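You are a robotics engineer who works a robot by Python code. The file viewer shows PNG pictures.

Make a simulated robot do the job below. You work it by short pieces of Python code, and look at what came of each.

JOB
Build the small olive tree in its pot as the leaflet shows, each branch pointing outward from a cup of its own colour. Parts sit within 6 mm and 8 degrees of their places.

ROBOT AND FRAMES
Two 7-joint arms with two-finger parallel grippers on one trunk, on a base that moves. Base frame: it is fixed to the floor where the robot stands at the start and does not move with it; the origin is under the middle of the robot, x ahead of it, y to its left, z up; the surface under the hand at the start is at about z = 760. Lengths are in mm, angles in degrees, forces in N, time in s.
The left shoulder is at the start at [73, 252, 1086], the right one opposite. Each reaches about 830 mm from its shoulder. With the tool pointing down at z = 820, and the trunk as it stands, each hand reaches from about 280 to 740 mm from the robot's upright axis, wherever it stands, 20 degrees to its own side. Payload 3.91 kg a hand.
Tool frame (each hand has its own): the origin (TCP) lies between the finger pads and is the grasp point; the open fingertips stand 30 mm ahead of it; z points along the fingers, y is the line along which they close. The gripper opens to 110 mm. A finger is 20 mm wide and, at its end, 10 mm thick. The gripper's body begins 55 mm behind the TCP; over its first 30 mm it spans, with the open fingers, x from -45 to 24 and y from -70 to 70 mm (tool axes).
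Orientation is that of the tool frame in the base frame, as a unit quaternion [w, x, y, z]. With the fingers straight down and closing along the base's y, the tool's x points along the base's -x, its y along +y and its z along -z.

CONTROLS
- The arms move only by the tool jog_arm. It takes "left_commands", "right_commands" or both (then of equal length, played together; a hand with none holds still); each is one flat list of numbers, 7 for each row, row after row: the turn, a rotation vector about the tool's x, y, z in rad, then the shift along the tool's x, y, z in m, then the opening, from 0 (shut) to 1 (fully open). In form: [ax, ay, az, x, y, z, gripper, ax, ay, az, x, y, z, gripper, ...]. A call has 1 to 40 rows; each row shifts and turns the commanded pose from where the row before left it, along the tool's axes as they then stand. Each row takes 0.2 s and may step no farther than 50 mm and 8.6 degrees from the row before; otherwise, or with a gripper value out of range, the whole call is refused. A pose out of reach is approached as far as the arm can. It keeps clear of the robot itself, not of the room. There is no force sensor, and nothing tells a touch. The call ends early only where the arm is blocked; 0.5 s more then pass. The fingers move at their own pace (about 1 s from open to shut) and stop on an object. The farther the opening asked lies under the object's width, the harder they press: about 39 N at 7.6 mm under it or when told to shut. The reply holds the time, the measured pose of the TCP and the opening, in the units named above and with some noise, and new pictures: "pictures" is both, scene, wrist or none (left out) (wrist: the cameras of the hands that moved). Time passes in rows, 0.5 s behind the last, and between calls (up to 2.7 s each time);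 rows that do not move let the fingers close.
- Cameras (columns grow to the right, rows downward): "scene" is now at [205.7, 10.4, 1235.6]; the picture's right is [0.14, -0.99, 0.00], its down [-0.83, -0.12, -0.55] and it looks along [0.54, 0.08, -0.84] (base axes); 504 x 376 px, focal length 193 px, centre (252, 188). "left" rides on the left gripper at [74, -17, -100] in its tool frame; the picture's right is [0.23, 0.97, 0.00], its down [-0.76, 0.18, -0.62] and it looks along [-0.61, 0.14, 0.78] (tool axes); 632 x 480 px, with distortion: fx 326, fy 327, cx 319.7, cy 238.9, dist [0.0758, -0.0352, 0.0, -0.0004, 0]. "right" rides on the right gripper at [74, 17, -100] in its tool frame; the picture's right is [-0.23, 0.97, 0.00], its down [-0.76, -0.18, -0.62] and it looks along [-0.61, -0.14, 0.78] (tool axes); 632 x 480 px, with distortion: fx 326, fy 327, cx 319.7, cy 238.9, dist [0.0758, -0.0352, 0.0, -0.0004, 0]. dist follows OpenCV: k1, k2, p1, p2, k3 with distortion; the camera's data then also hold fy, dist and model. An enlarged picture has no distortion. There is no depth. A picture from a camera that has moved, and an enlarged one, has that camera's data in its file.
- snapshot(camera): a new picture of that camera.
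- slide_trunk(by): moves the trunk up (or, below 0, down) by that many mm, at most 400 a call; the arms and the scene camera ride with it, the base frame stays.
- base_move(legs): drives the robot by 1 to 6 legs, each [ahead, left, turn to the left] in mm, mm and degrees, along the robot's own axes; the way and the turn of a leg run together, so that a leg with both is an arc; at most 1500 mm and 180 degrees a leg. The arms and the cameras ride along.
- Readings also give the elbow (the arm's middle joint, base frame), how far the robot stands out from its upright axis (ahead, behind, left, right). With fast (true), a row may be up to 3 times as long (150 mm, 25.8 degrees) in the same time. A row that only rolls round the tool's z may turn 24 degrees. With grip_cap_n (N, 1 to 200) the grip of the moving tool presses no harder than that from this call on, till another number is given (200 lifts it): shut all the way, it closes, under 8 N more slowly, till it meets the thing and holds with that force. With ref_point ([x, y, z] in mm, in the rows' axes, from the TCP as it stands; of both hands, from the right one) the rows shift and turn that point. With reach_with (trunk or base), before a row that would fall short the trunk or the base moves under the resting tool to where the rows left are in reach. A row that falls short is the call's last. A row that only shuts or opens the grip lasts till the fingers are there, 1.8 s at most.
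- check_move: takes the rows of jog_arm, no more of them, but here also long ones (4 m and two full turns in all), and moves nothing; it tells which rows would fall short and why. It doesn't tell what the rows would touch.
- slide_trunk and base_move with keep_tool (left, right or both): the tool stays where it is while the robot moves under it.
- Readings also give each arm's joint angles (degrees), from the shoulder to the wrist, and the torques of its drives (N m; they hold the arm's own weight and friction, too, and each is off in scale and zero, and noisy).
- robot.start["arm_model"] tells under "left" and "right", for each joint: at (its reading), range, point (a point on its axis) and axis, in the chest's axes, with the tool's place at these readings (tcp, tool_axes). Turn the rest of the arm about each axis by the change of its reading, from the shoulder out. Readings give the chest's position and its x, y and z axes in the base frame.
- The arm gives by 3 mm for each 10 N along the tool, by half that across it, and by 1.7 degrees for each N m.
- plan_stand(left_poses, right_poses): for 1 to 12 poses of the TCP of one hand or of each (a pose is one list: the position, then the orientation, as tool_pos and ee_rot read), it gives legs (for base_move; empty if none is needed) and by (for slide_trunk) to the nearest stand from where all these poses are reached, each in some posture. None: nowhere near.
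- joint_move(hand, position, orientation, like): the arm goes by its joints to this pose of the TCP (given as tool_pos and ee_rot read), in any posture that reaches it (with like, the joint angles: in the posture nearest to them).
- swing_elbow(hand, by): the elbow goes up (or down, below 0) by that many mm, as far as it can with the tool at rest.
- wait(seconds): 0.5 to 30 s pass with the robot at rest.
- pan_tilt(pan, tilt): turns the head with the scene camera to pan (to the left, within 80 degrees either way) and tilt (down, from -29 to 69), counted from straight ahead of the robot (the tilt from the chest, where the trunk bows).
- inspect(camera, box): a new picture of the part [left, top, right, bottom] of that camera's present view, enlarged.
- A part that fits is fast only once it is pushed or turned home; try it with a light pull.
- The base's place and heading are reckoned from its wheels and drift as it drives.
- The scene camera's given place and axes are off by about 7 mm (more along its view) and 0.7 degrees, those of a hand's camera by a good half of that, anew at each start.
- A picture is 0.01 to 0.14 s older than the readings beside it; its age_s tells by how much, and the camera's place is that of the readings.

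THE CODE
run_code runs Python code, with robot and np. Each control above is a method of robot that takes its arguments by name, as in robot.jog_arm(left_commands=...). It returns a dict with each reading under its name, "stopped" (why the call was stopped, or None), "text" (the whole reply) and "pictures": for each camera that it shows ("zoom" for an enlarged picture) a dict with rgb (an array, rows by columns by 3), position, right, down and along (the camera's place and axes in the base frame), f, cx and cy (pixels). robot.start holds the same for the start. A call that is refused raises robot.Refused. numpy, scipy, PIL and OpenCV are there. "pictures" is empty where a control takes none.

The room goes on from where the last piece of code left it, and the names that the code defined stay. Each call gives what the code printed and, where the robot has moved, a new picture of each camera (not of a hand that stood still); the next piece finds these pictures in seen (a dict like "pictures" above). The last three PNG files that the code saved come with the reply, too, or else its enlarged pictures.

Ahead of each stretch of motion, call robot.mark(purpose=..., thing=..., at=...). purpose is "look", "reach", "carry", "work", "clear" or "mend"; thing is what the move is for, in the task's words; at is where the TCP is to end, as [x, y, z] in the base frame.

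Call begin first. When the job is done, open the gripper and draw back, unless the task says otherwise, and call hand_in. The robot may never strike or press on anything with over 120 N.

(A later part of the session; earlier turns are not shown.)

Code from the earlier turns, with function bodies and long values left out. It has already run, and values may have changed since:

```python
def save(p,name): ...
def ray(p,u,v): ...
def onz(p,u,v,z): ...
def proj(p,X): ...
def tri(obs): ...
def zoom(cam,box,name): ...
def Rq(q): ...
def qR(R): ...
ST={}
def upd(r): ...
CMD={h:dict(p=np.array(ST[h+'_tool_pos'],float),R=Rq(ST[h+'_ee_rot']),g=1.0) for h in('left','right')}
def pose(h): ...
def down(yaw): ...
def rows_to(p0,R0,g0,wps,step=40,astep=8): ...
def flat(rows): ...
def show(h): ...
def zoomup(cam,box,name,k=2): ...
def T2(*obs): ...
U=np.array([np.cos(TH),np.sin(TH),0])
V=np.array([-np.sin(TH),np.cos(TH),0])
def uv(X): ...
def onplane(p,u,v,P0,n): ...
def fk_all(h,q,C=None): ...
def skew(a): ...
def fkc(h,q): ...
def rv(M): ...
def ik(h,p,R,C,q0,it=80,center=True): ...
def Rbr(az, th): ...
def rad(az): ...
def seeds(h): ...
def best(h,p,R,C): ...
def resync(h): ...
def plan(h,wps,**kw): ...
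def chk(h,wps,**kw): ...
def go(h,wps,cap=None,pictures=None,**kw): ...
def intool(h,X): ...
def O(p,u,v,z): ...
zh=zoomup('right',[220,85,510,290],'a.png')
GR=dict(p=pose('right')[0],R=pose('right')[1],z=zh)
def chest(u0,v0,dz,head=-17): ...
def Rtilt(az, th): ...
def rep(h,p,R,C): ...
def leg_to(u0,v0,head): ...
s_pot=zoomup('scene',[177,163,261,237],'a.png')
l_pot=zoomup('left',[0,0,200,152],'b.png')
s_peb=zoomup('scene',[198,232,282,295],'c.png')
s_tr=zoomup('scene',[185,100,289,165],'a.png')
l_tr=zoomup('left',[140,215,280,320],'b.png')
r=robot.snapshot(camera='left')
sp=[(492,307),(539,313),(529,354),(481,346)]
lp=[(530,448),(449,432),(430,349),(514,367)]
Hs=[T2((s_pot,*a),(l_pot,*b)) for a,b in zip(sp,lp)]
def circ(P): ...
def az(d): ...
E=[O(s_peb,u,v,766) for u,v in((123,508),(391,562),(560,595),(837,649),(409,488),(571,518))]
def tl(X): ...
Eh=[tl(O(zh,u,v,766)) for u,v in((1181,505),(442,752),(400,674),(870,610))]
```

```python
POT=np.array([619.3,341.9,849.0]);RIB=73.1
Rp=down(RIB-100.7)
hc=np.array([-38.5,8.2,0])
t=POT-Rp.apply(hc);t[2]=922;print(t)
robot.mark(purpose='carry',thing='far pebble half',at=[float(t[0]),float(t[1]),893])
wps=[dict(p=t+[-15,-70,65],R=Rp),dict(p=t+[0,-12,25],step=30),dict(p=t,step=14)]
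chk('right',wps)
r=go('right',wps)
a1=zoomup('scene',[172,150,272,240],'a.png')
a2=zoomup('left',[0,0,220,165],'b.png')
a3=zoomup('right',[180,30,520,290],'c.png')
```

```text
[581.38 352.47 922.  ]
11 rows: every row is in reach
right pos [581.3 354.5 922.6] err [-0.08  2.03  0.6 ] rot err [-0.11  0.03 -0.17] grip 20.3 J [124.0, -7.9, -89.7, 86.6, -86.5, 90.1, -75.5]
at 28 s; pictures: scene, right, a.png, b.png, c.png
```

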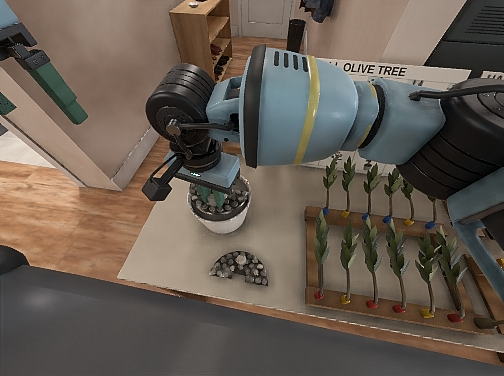

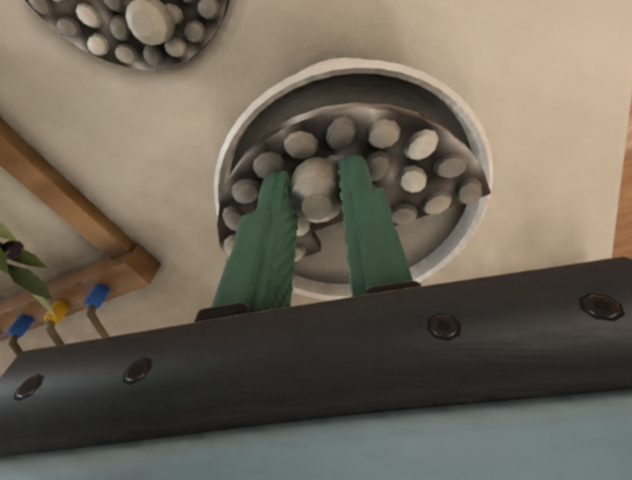

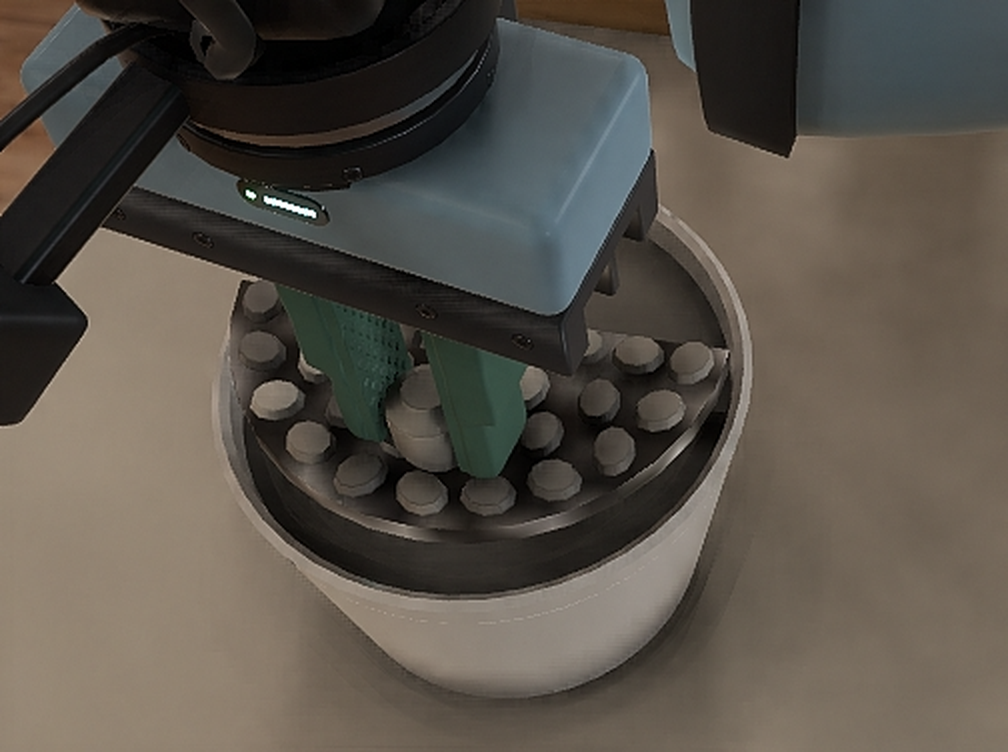

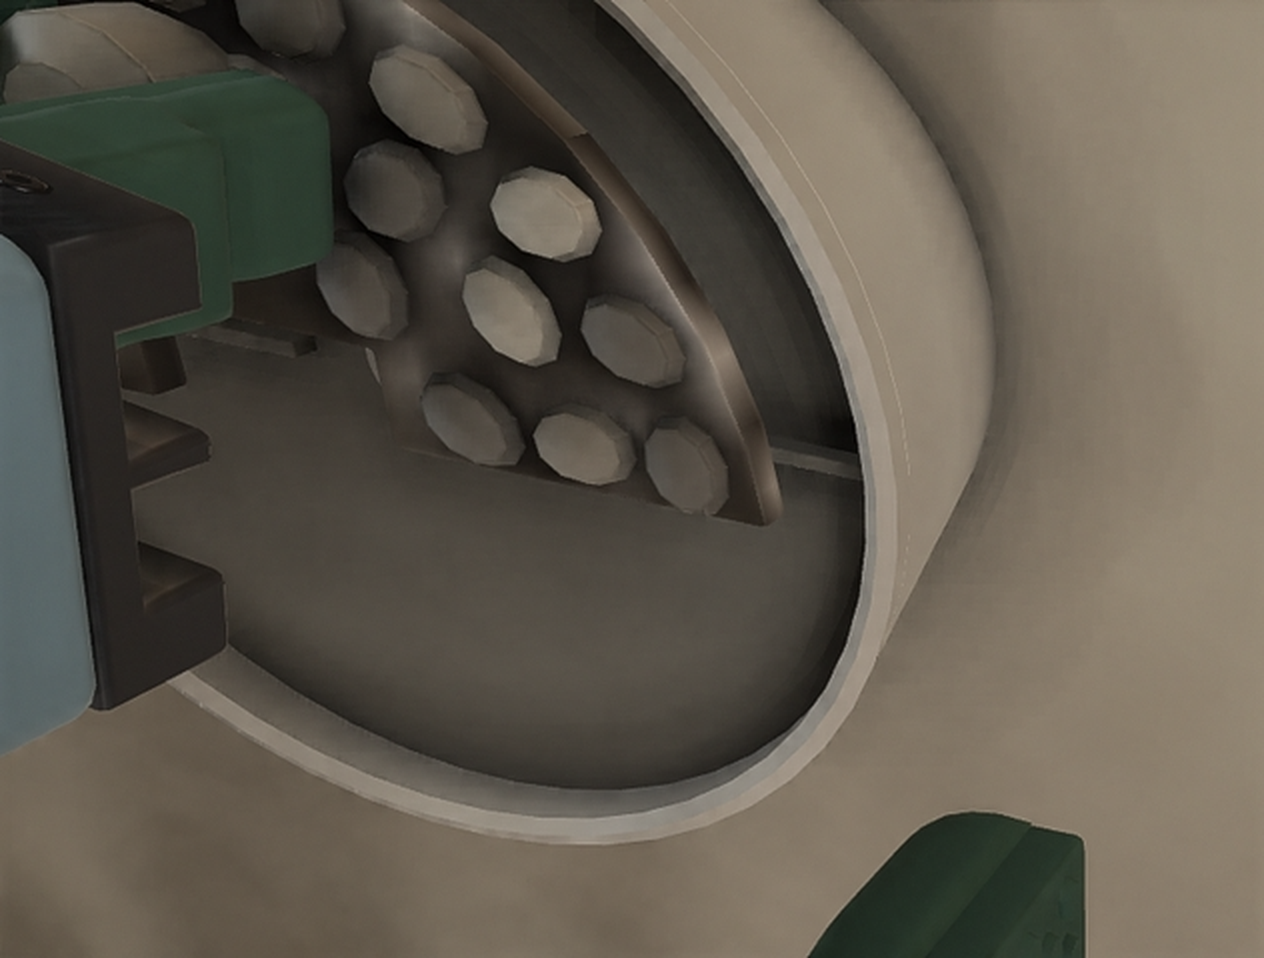

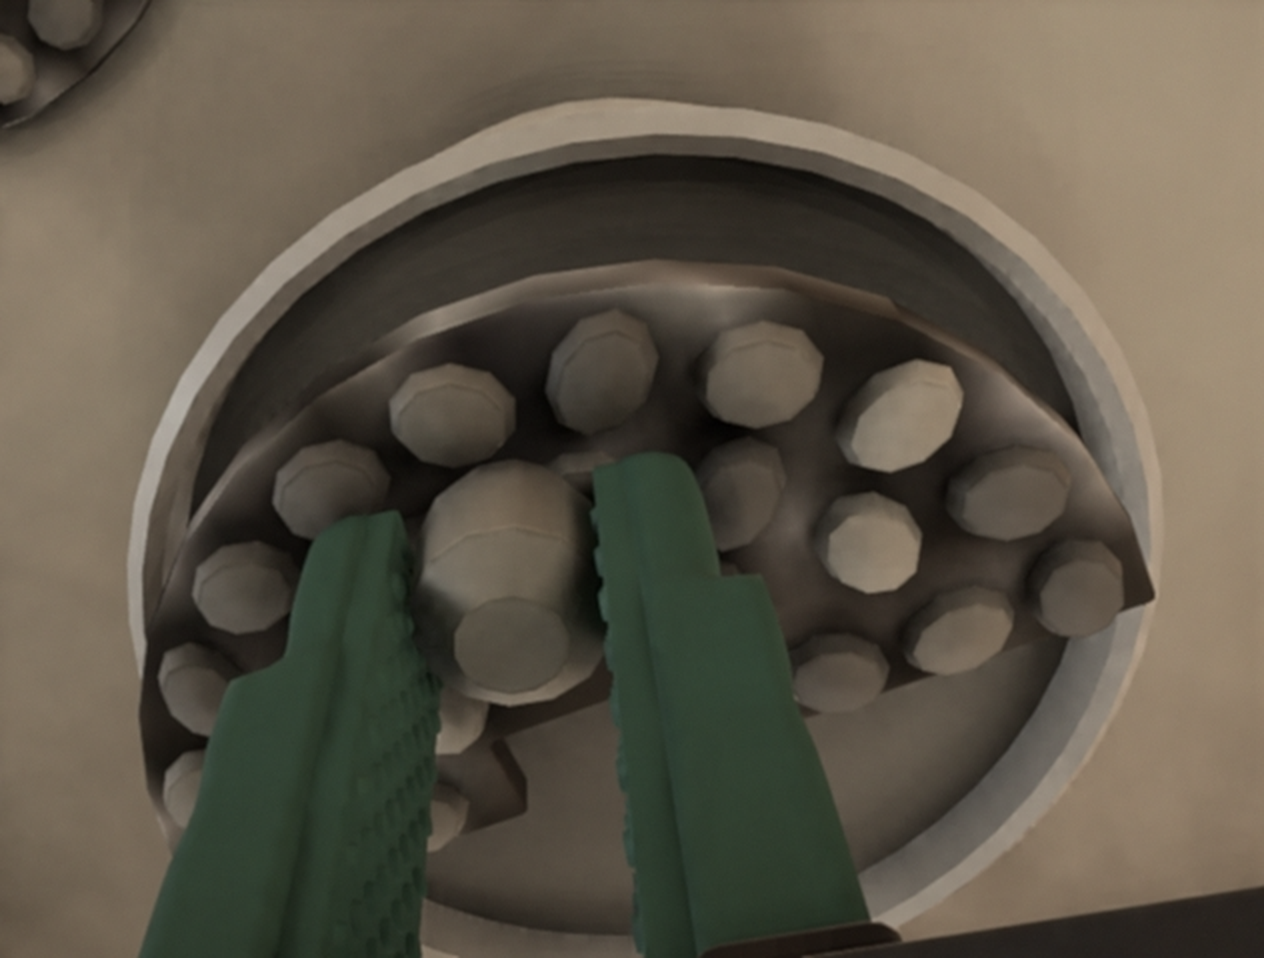

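```python
X,e=T2((a1,242,281),(a2,760,525));print('left corner',X,e,uv(X-POT))
Xp,e=T2((a1,277,397),(a2,538,212));print('pebble',Xp,e)
zt_=X[2]
print('scene half',circ([O(a1,u,v,zt_) for u,v in((242,281),(228,345),(270,448),(330,497),(440,528),(560,516),(660,462),(715,397),(728,350))]),az(O(a1,242,281,zt_)-O(a1,728,350,zt_)),'pot',O(s_pot,510,330,849))
print('left edge dir',az(O(a2,760,525,zt_)-O(a2,400,448,zt_)),uv(O(a2,760,525,zt_)-O(l_pot,481,398,849)),uv(O(a1,242,281,zt_)-O(s_pot,510,330,849)))
zr_=ST['right_tool_pos'][2]
for z in (zr_-38.4,zr_-31.4):
    print('right half',z,circ([O(a3,u,v,z) for u,v in((1154,598),(1125,510),(1075,435),(975,352),(890,315),(670,286),(560,294),(410,340),(245,468),(160,640))]),az(O(a3,1154,598,z)-O(a3,527,810,z)))
for z in (858,863,868):
    print('right rim',z,circ([O(a3,u,v,z) for u,v in((142,570),(190,425),(290,282),(450,177),(660,134),(800,148),(950,208),(1070,310),(1140,440),(1135,640),(1050,790),(880,912))]))
print('right floor',[circ([O(a3,u,v,z) for u,v in((195,495),(240,370),(330,265),(480,182),(680,156),(850,182),(980,260),(1060,380),(1060,660),(980,795),(865,875),(620,933),(450,912))]) for z in(849,854)])
```

```text
left corner [639.71 404.78 883.92] [2.5, 2.5] [ 1.13 66.1  34.92]
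pebble [596.75 392.97 887.78] [1.8, 1.8]
scene half (array([620.  , 339.16]), np.float64(68.68519783948776), array([-0. ,  0.7, -0.4, -0.4, -0.5,  0.5,  0.7,  0.6, -1.1])) 72.77449960816034 pot [616.4  343.24 849.  ]
left edge dir 73.1901725766774 [ 0.97 66.46 34.92] [ 1.4  65.75 34.92]
right half 884.2 (array([622.8 , 342.36]), np.float64(71.37492905715297), array([-0.1,  0. ,  0.1,  0.2, -0.1, -0.6, -0.1,  0.4,  0.2, -0.2])) 73.2630006796649
right half 891.2 (array([617.84, 345.43]), np.float64(67.78050816920594), array([-0.1,  0. ,  0.1,  0.2, -0.1, -0.6, -0.1,  0.4,  0.2, -0.2])) 73.26300067966488
right rim 858 (array([620.55, 345.29]), np.float64(77.48950295841743), array([ 1.5, -0.5, -0.1, -0.1, -0.4, -0.5, -0.6, -0.1,  0.8,  1.1,  0.7, -1.9]))
right rim 863 (array([617.64, 347.04]), np.float64(75.14417901899546), array([ 1.4, -0.5, -0.1, -0.1, -0.4, -0.5, -0.5, -0.1,  0.8,  1.1,  0.7, -1.8]))
right rim 868 (array([614.73, 348.79]), np.float64(72.79885507956459), array([ 1.4, -0.4, -0.1, -0.1, -0.4, -0.5, -0.5, -0.1,  0.8,  1. ,  0.7, -1.8]))
right floor [(array([620.46, 344.75]), np.float64(73.79884957746562), array([-0.3,  0.4,  0.5,  0. , -0.9,  0.1,  0.4, -0.4, -0.8,  1.4,  0.3, -1.3,  0.4])), (array([617.71, 346.43]), np.float64(71.68062771818144), array([-0.3,  0.4,  0.5,  0. , -0.9,  0.1,  0.4, -0.4, -0.8,  1.3,  0.3, -1.3,  0.4]))]
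at 28 s; pictures: none, as the robot has not moved
```

```python
c=CMD['right'];p0=c['p'].copy()
r=go('right',[dict(p=p0+[-3.4,3.3,-6],n=2),dict(p=p0+[-3.4,3.3,-28],step=6)])
a1=zoomup('scene',[172,150,272,240],'a.png')
a2=zoomup('left',[0,0,220,165],'b.png')
a3=zoomup('right',[180,30,520,290],'c.png')
```

```text
right pos [577.8 356.3 894.3] err [-0.18  0.53  0.3 ] rot err [ 0.    0.   -0.17] grip 20.3 J [121.5, -8.4, -92.1, 86.8, -88.9, 87.8, -74.8]
at 30 s; pictures: scene, right, a.png, b.png, c.png
```

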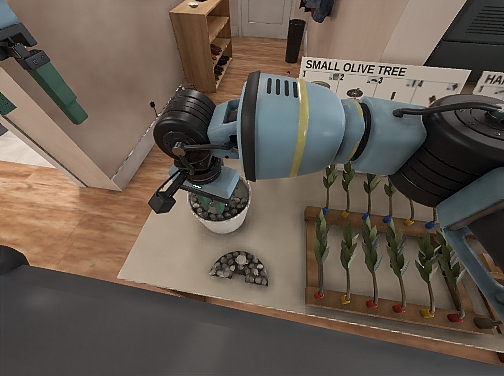

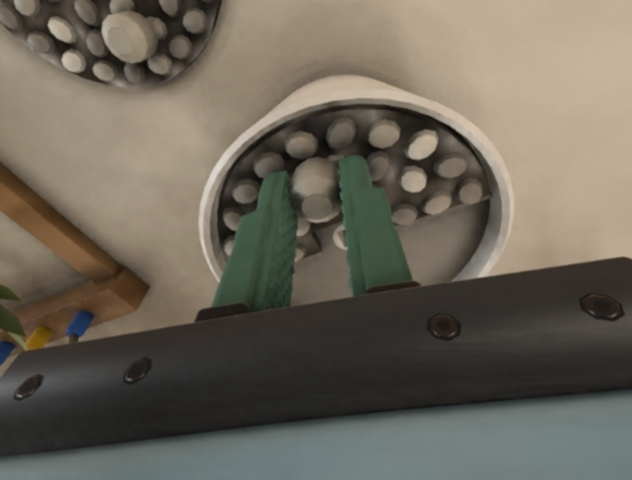

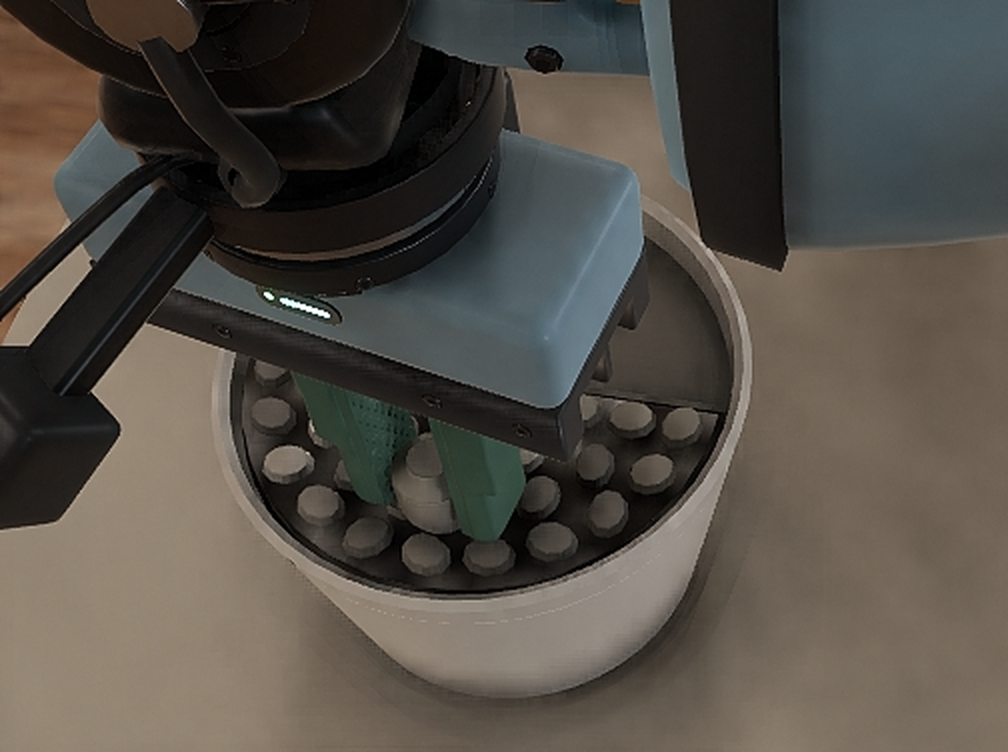

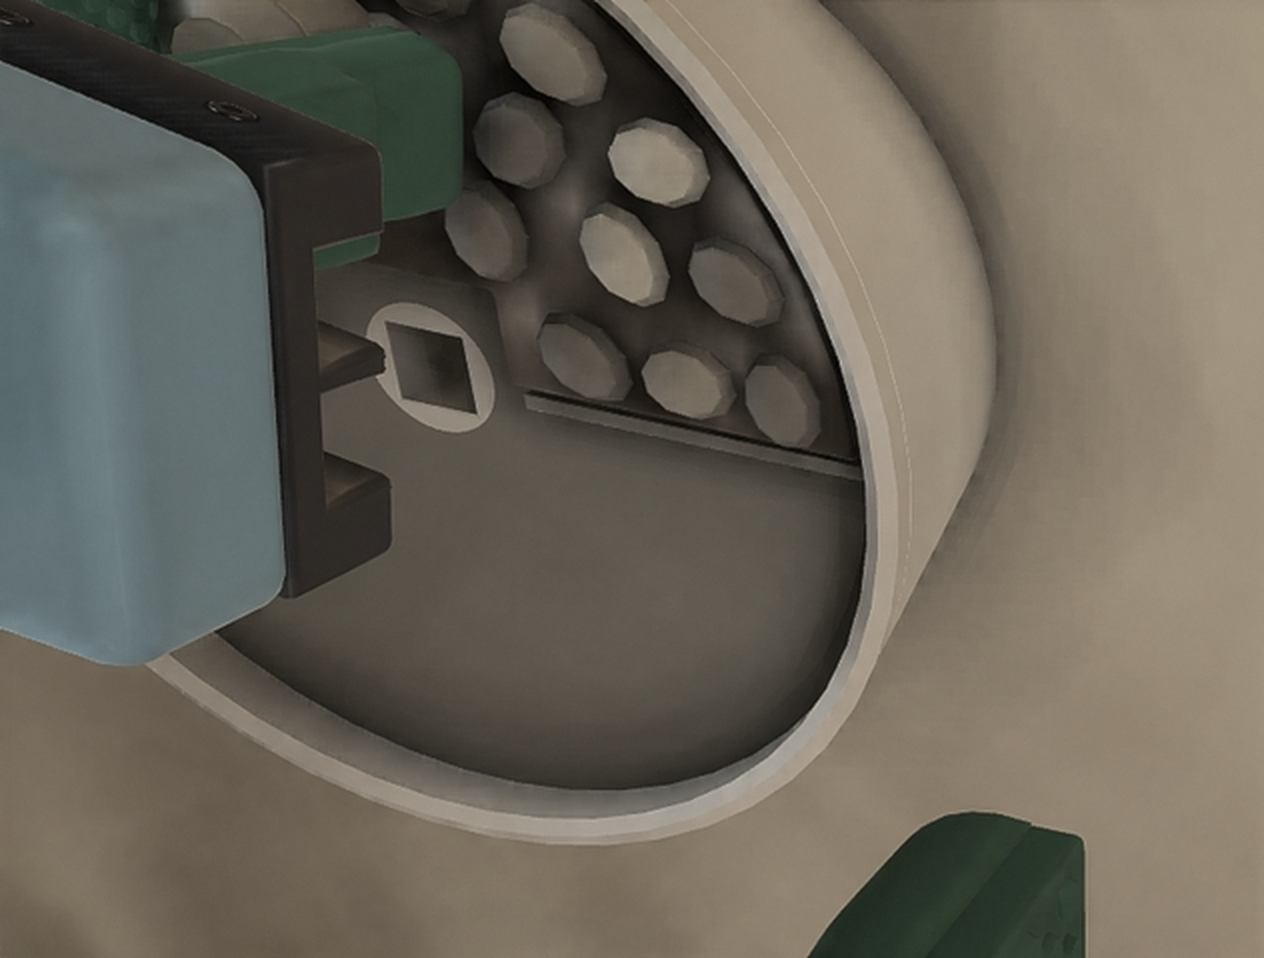

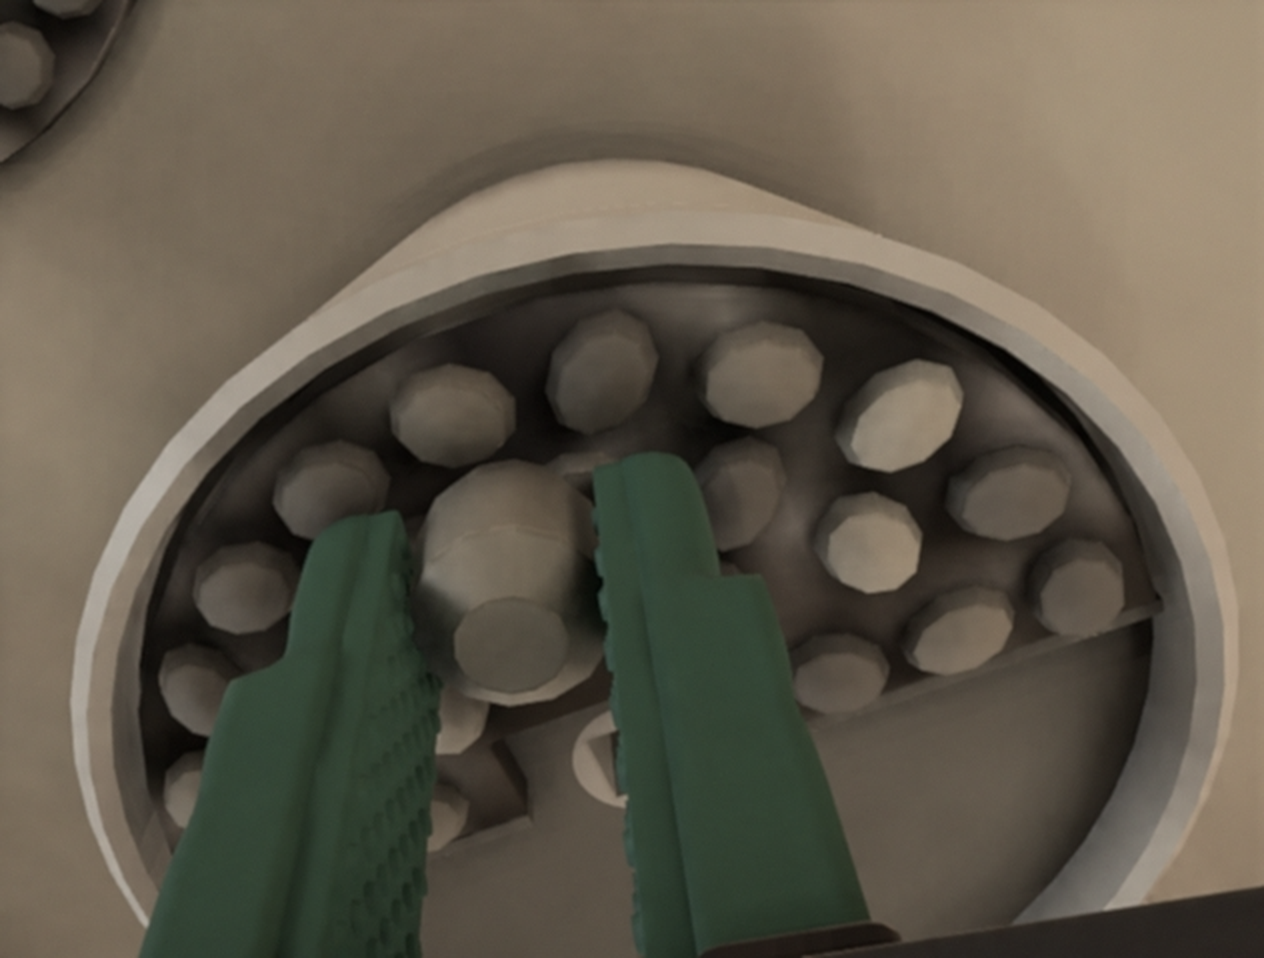

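```python
c=CMD['right'];p0=c['p'].copy()
robot.mark(purpose='clear',thing='first pebble half',at=list(map(float,p0+[0,0,45])))
r=go('right',[dict(p=p0+[0,0,-1.5]),dict(g=.36),dict(p=p0+[0,0,45],step=24)])
K1=O(s_peb,514,317,791)+[2.9,-1.3,0]
robot.mark(purpose='reach',thing='second pebble half',at=[float(K1[0]),float(K1[1]),804])
r=go('right',[dict(p=[K1[0]+15,K1[1]+8,925],R=down(-17.7),g=.45,step=35),dict(p=[K1[0],K1[1],890],step=25),dict(p=[K1[0],K1[1],850],step=15)])
b1=zoomup('right',[180,70,520,320],'a.png')
b2=zoomup('left',[0,0,220,165],'b.png')
b3=zoomup('scene',[180,215,290,300],'c.png')
```

```text
right pos [578.  354.7 938.9] err [ 0.02 -1.07 -0.1 ] rot err [-0.03 -0.11 -0.17] grip 39.5 J [125.3, -8.1, -88.1, 86.9, -85.4, 91.5, -74.8]
right pos [482.9 306.5 851.5] err [ 0.29 -0.78  1.5 ] rot err [ 0.1  -0.13  0.09] grip 49.5 J [117.4, 3.0, -96.3, 113.7, -95.6, 85.3, -69.1]
at 33 s; pictures: scene, right, a.png, b.png, c.png
```

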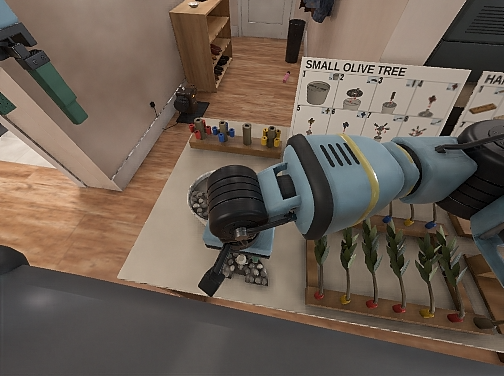

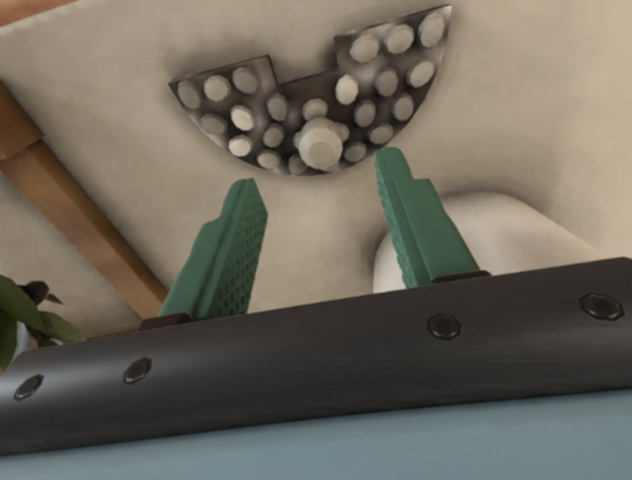

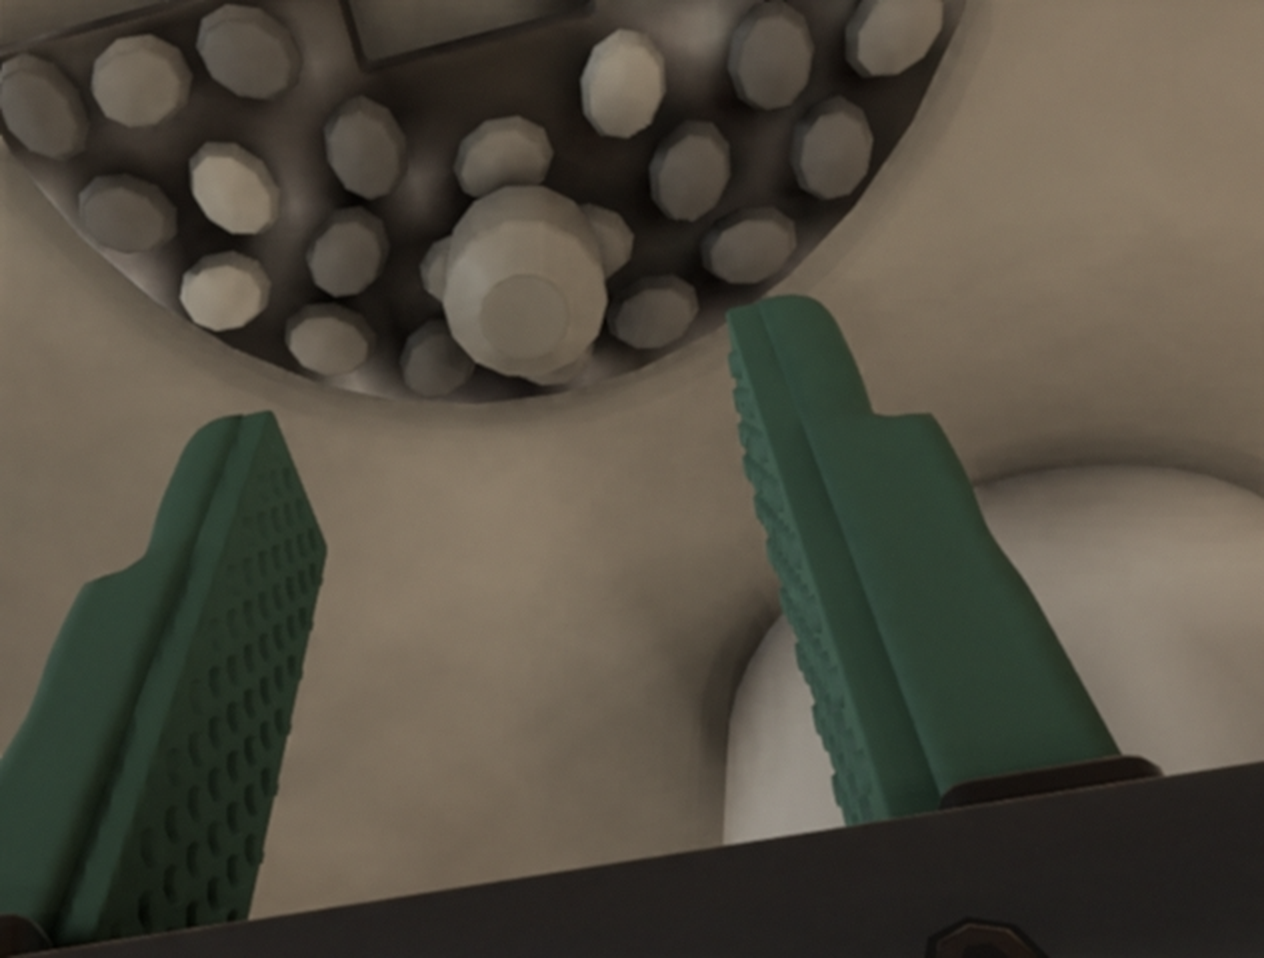

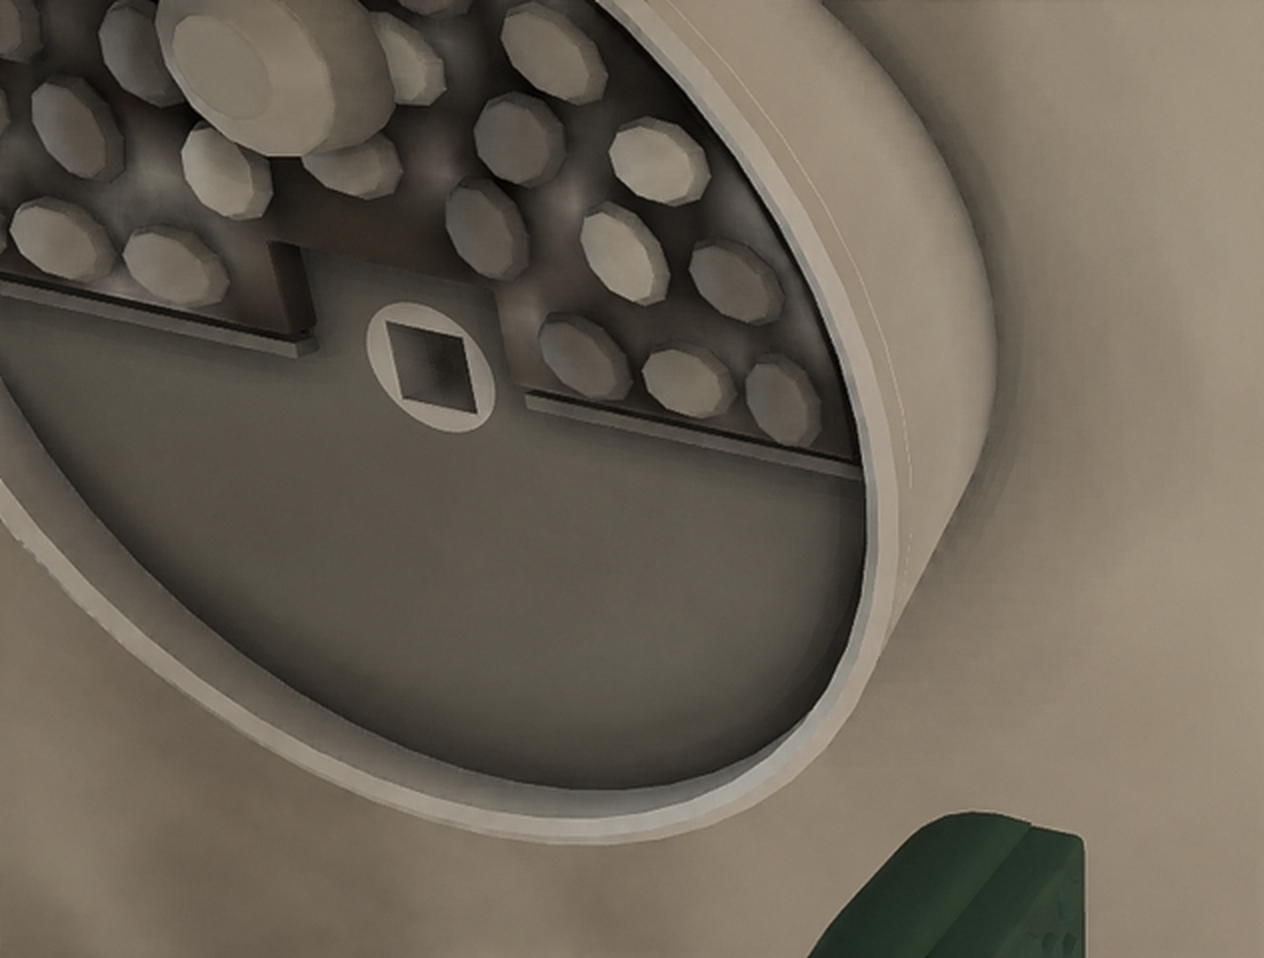

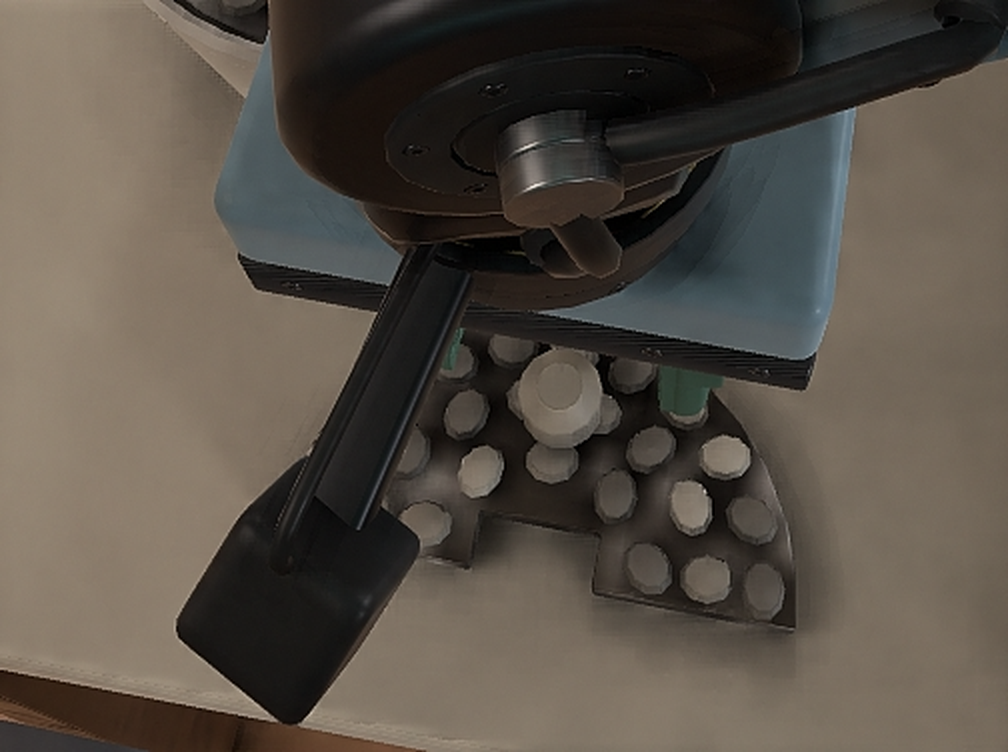

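```python
Kn=O(b1,524,315,797);print(Kn,intool('right',Kn),tl(O(zh,425,560,797.4)))
d=intool('right',Kn)-[4.5,0.5,0];d[2]=0
c=CMD['right'];t=c['p']+c['R'].apply(d);t[2]=804;print(t)
r=go('right',[dict(p=t+[0,0,28],step=10),dict(p=t,g=.36,step=9),dict(g=0)])
b1=zoomup('right',[130,20,500,300],'a.png')
GR2=dict(p=pose('right')[0],R=pose('right')[1],z=b1)
```

```text
[476.18 310.45 797.  ] [ 7.69  1.6  54.49] [6.59 0.57 6.96]
[479.91 309.3  804.  ]
right pos [479.9 307.7 804.3] err [-0.01 -1.6   0.3 ] rot err [-0.    0.    0.09] grip 20.9 J [113.9, 2.0, -101.8, 111.8, -100.6, 81.3, -69.0]
at 35 s; pictures: scene, right, a.png
```

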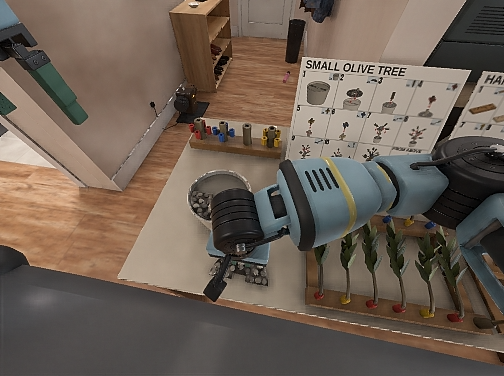

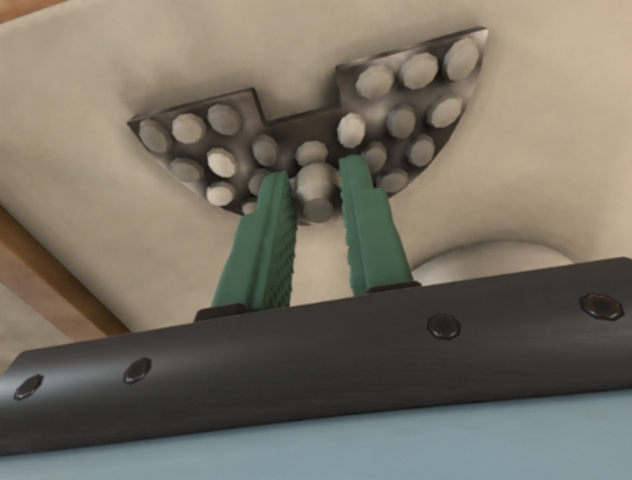

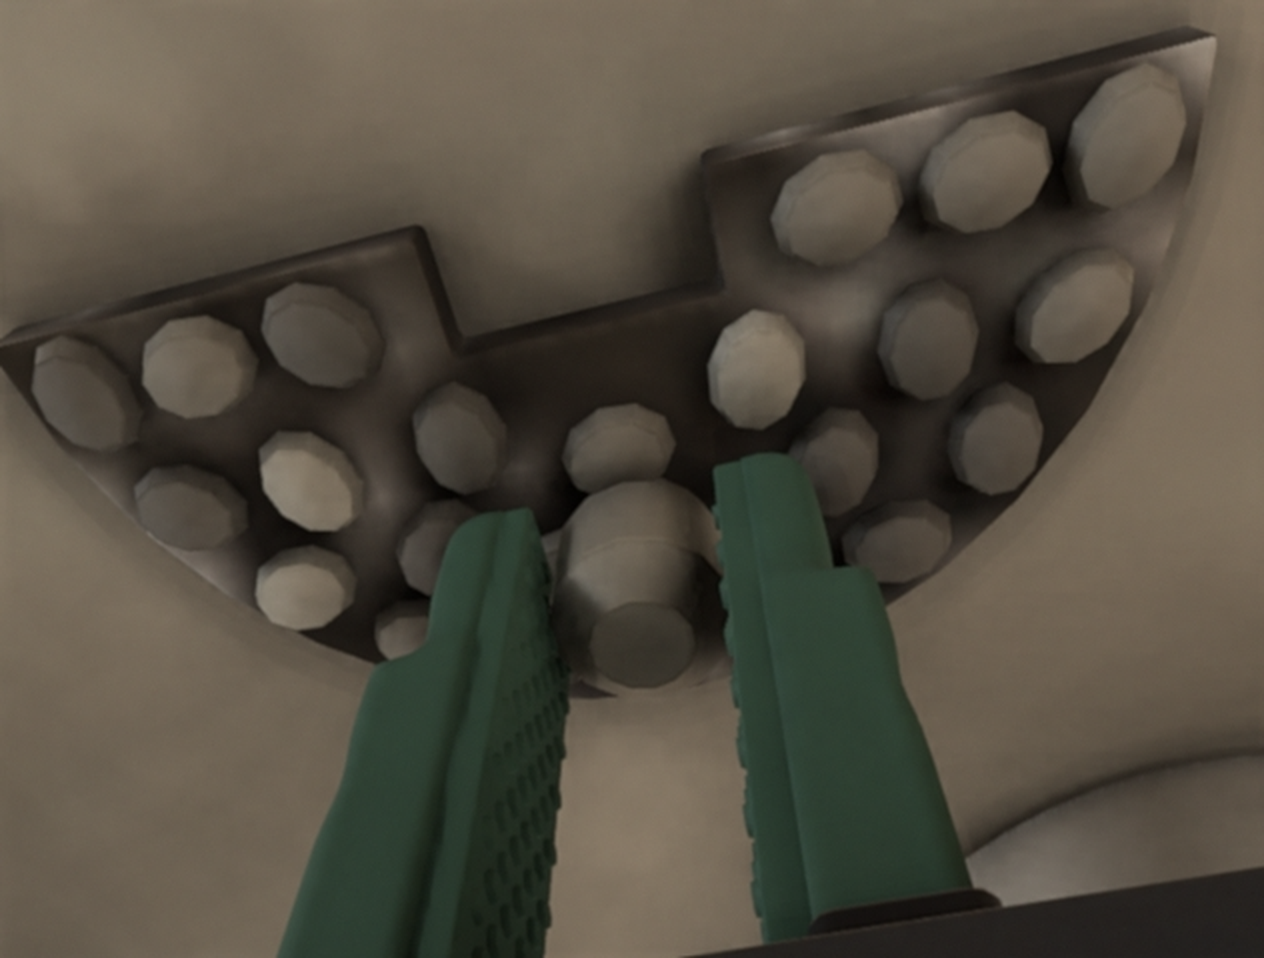

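```python
e0=intool('right',O(b1,-2,346,773));e1=intool('right',O(b1,1216,38,773));print(e0,e1,np.linalg.norm(e1-e0),az(e1-e0))
mid=(e0+e1)/2;phi=az(e1-e0)
Rp=down(RIB-180+phi)
# nominal right-camera place of the pot's centre was (615.4,347.8) with the tool at yaw -27.6
PC=np.array([615.4,347.8,0])
t=PC+2.4*rad(RIB-90)-Rp.apply([mid[0],mid[1],0]);t[2]=918;print(t)
c=CMD['right']
robot.mark(purpose='carry',thing='second pebble half',at=[float(t[0]),float(t[1]),893])
wps=[dict(p=c['p']+[-2,0,20],step=20),dict(p=c['p']+[0,0,110],step=35),dict(p=c['p']+[30,0,150]),dict(p=t+[-25,5,36],R=Rp),dict(p=t+[0,0,22],step=25),dict(p=t,step=11)]
chk('right',wps)
r=go('right',wps)
a1=zoomup('scene',[172,150,272,240],'a.png')
a2=zoomup('left',[0,0,220,165],'b.png')
a3=zoomup('right',[110,0,520,300],'c.png')
```

```text
[ 45.21 -65.44  31.3 ] [45.43 71.04 31.3 ] 136.48652194764236 89.90842806758526
[660.22 331.18 918.  ]
15 rows: every row is in reach
right pos [661.7 330.2 918.8] err [ 1.48 -0.98  0.8 ] rot err [-0.03 -0.23  0.08] grip 20.8 J [122.4, -10.8, -89.4, 67.5, -88.5, 91.0, -102.4]
at 38 s; pictures: scene, right, a.png, b.png, c.png
```

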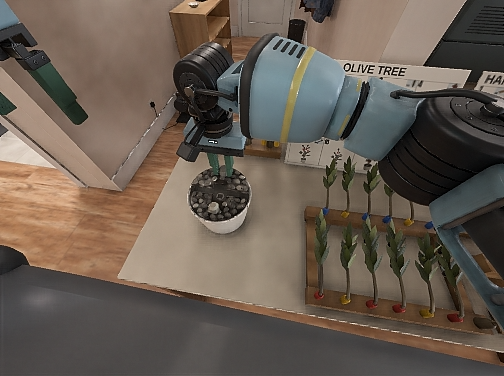

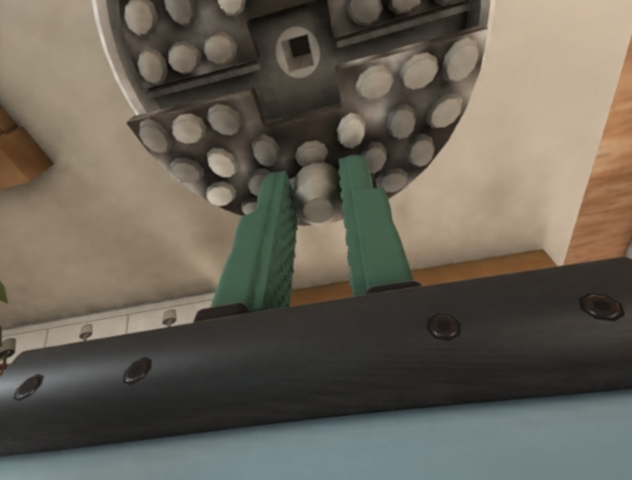

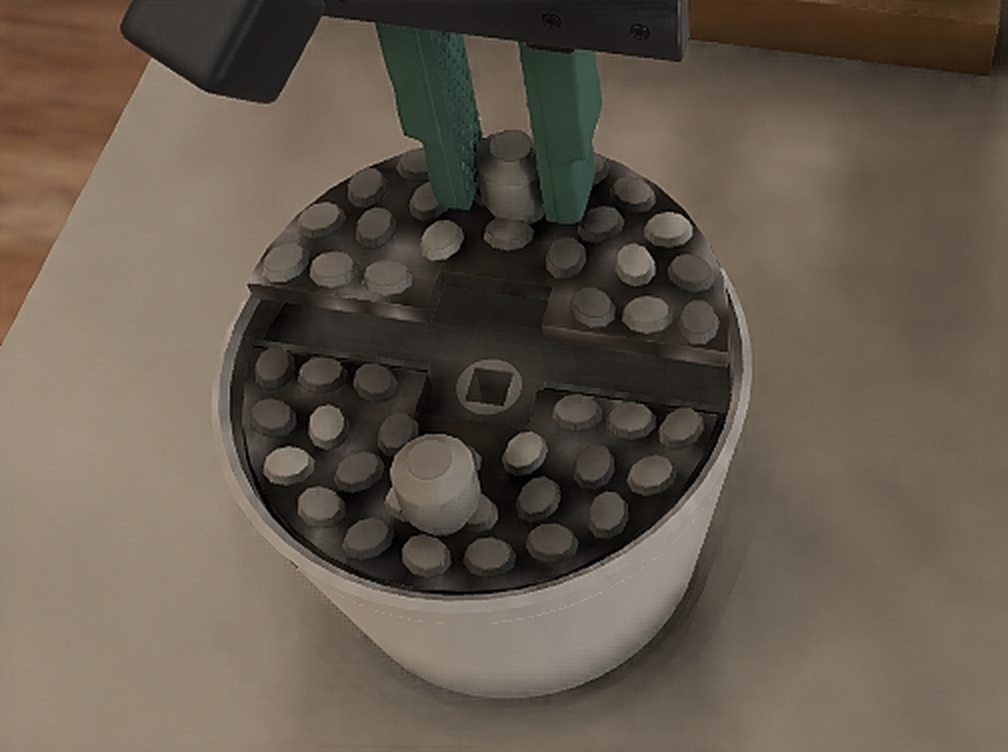

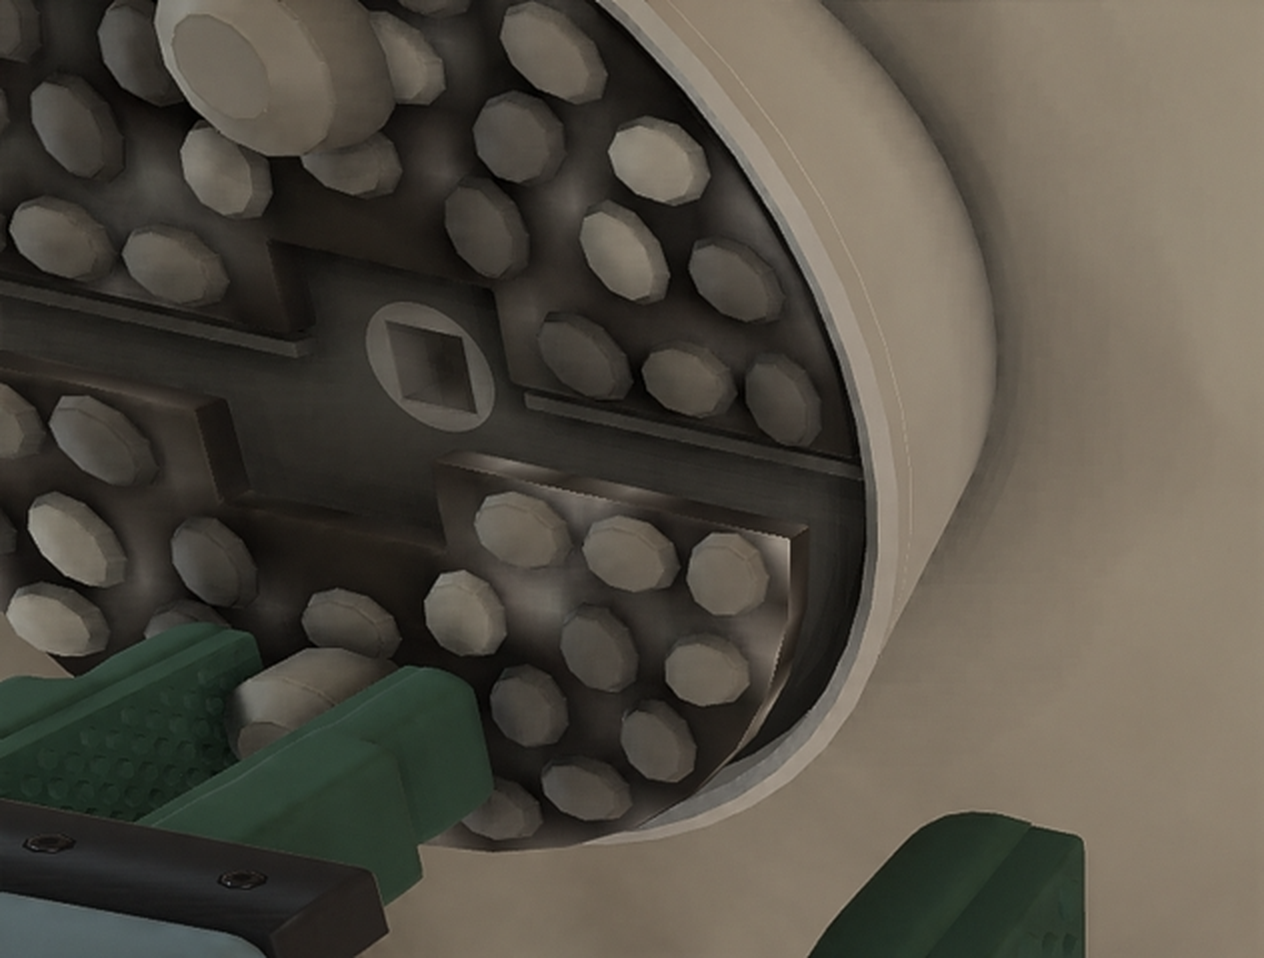

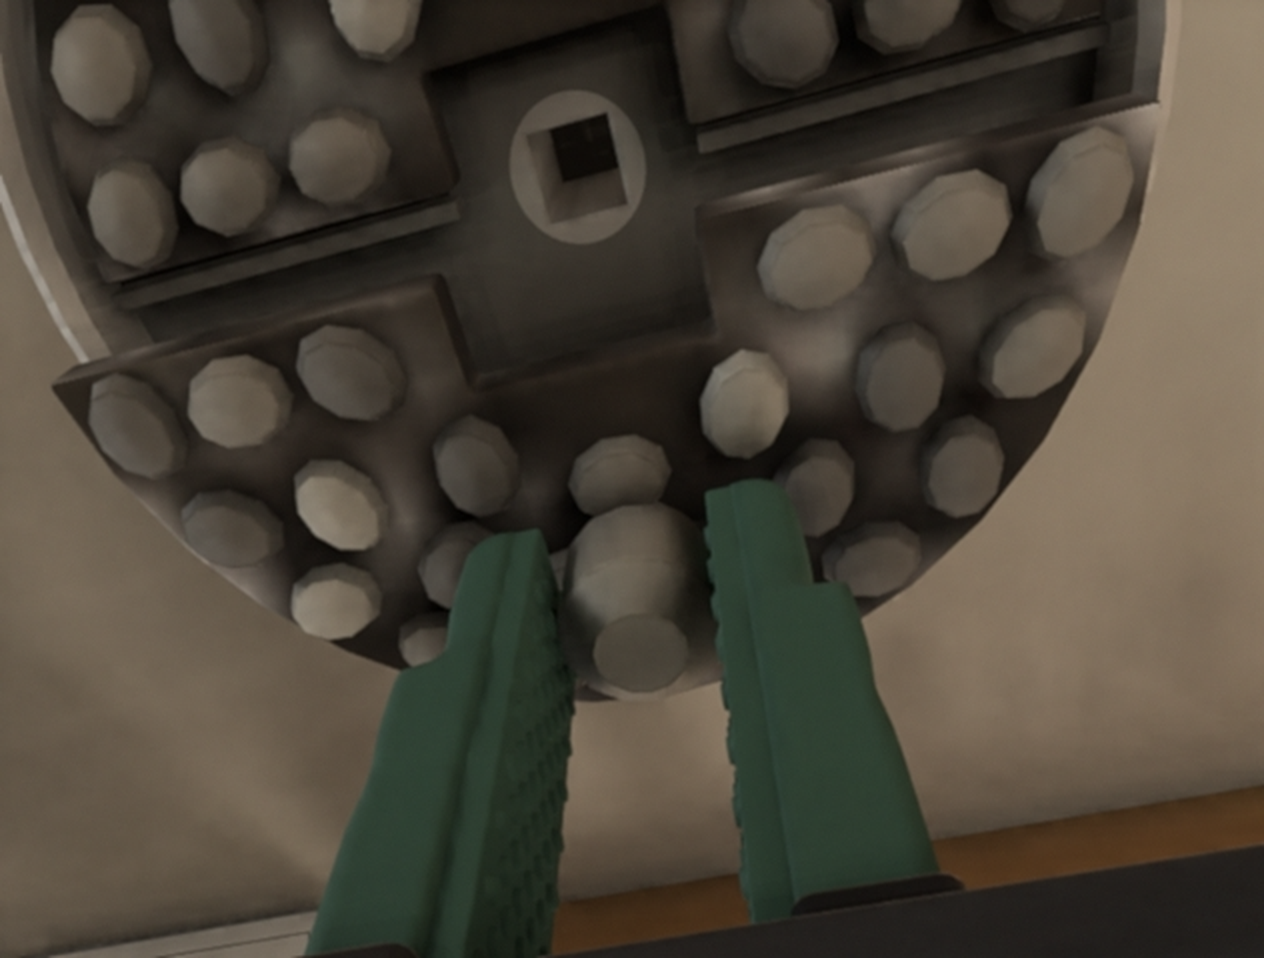

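```python
zp_=ST['right_tool_pos'][2]-31.3
m=(O(a3,51,384,zp_)+O(a3,1158,102,zp_))/2
for z in(855,858):
    h=O(a3,578,167,z);print('right',z,uv(m-h),np.linalg.norm(O(a3,527,134,z)-O(a3,607,112,z)),h)
X,e=T2((a1,248,285),(a2,790,539));print(X,e,uv(X-POT),uv(O(a2,790,539,X[2])-O(l_pot,481,398,849)))
X2,e=T2((a1,544,321),(a2,196,407));print(X2,e,uv(X2-POT))
X3,e=T2((a1,430,312),(a2,437,466));print(X3,e,uv(X3-POT))
```

```text
right 855 [ 3.41 -1.35 32.5 ] 11.423833904356892 [613.32 346.12 855.  ]
right 858 [ 3.87 -1.63 29.5 ] 11.21447836548661 [612.97 346.53 858.  ]
[643.55 405.   877.26] [2.7, 2.7] [ 4.75 67.43 28.26] [ 4.74 67.75 28.26]
[618.21 323.44 879.06] [1.9, 1.9] [  4.35 -17.97  30.06]
[628.68 354.46 876.23] [3.0, 3.0] [ 5.29 14.75 27.23]
at 38 s; pictures: none, as the robot has not moved
```

```python
c=CMD['right'];p0=c['p']-1.8*U+1.3*V
r=go('right',[dict(p=p0+[0,0,-4],n=2),dict(p=[p0[0],p0[1],893.2],step=6)])
a1=zoomup('scene',[172,150,272,240],'a.png')
a3=zoomup('right',[110,0,520,300],'c.png')
```

```text
right pos [661.3 331.8 896.9] err [ 2.42 -1.15  3.7 ] rot err [ 0.08 -0.24 -0.03] grip 20.9 J [120.4, -11.1, -90.7, 67.2, -89.9, 89.2, -102.3]
at 40 s; pictures: scene, right, a.png, c.png
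```

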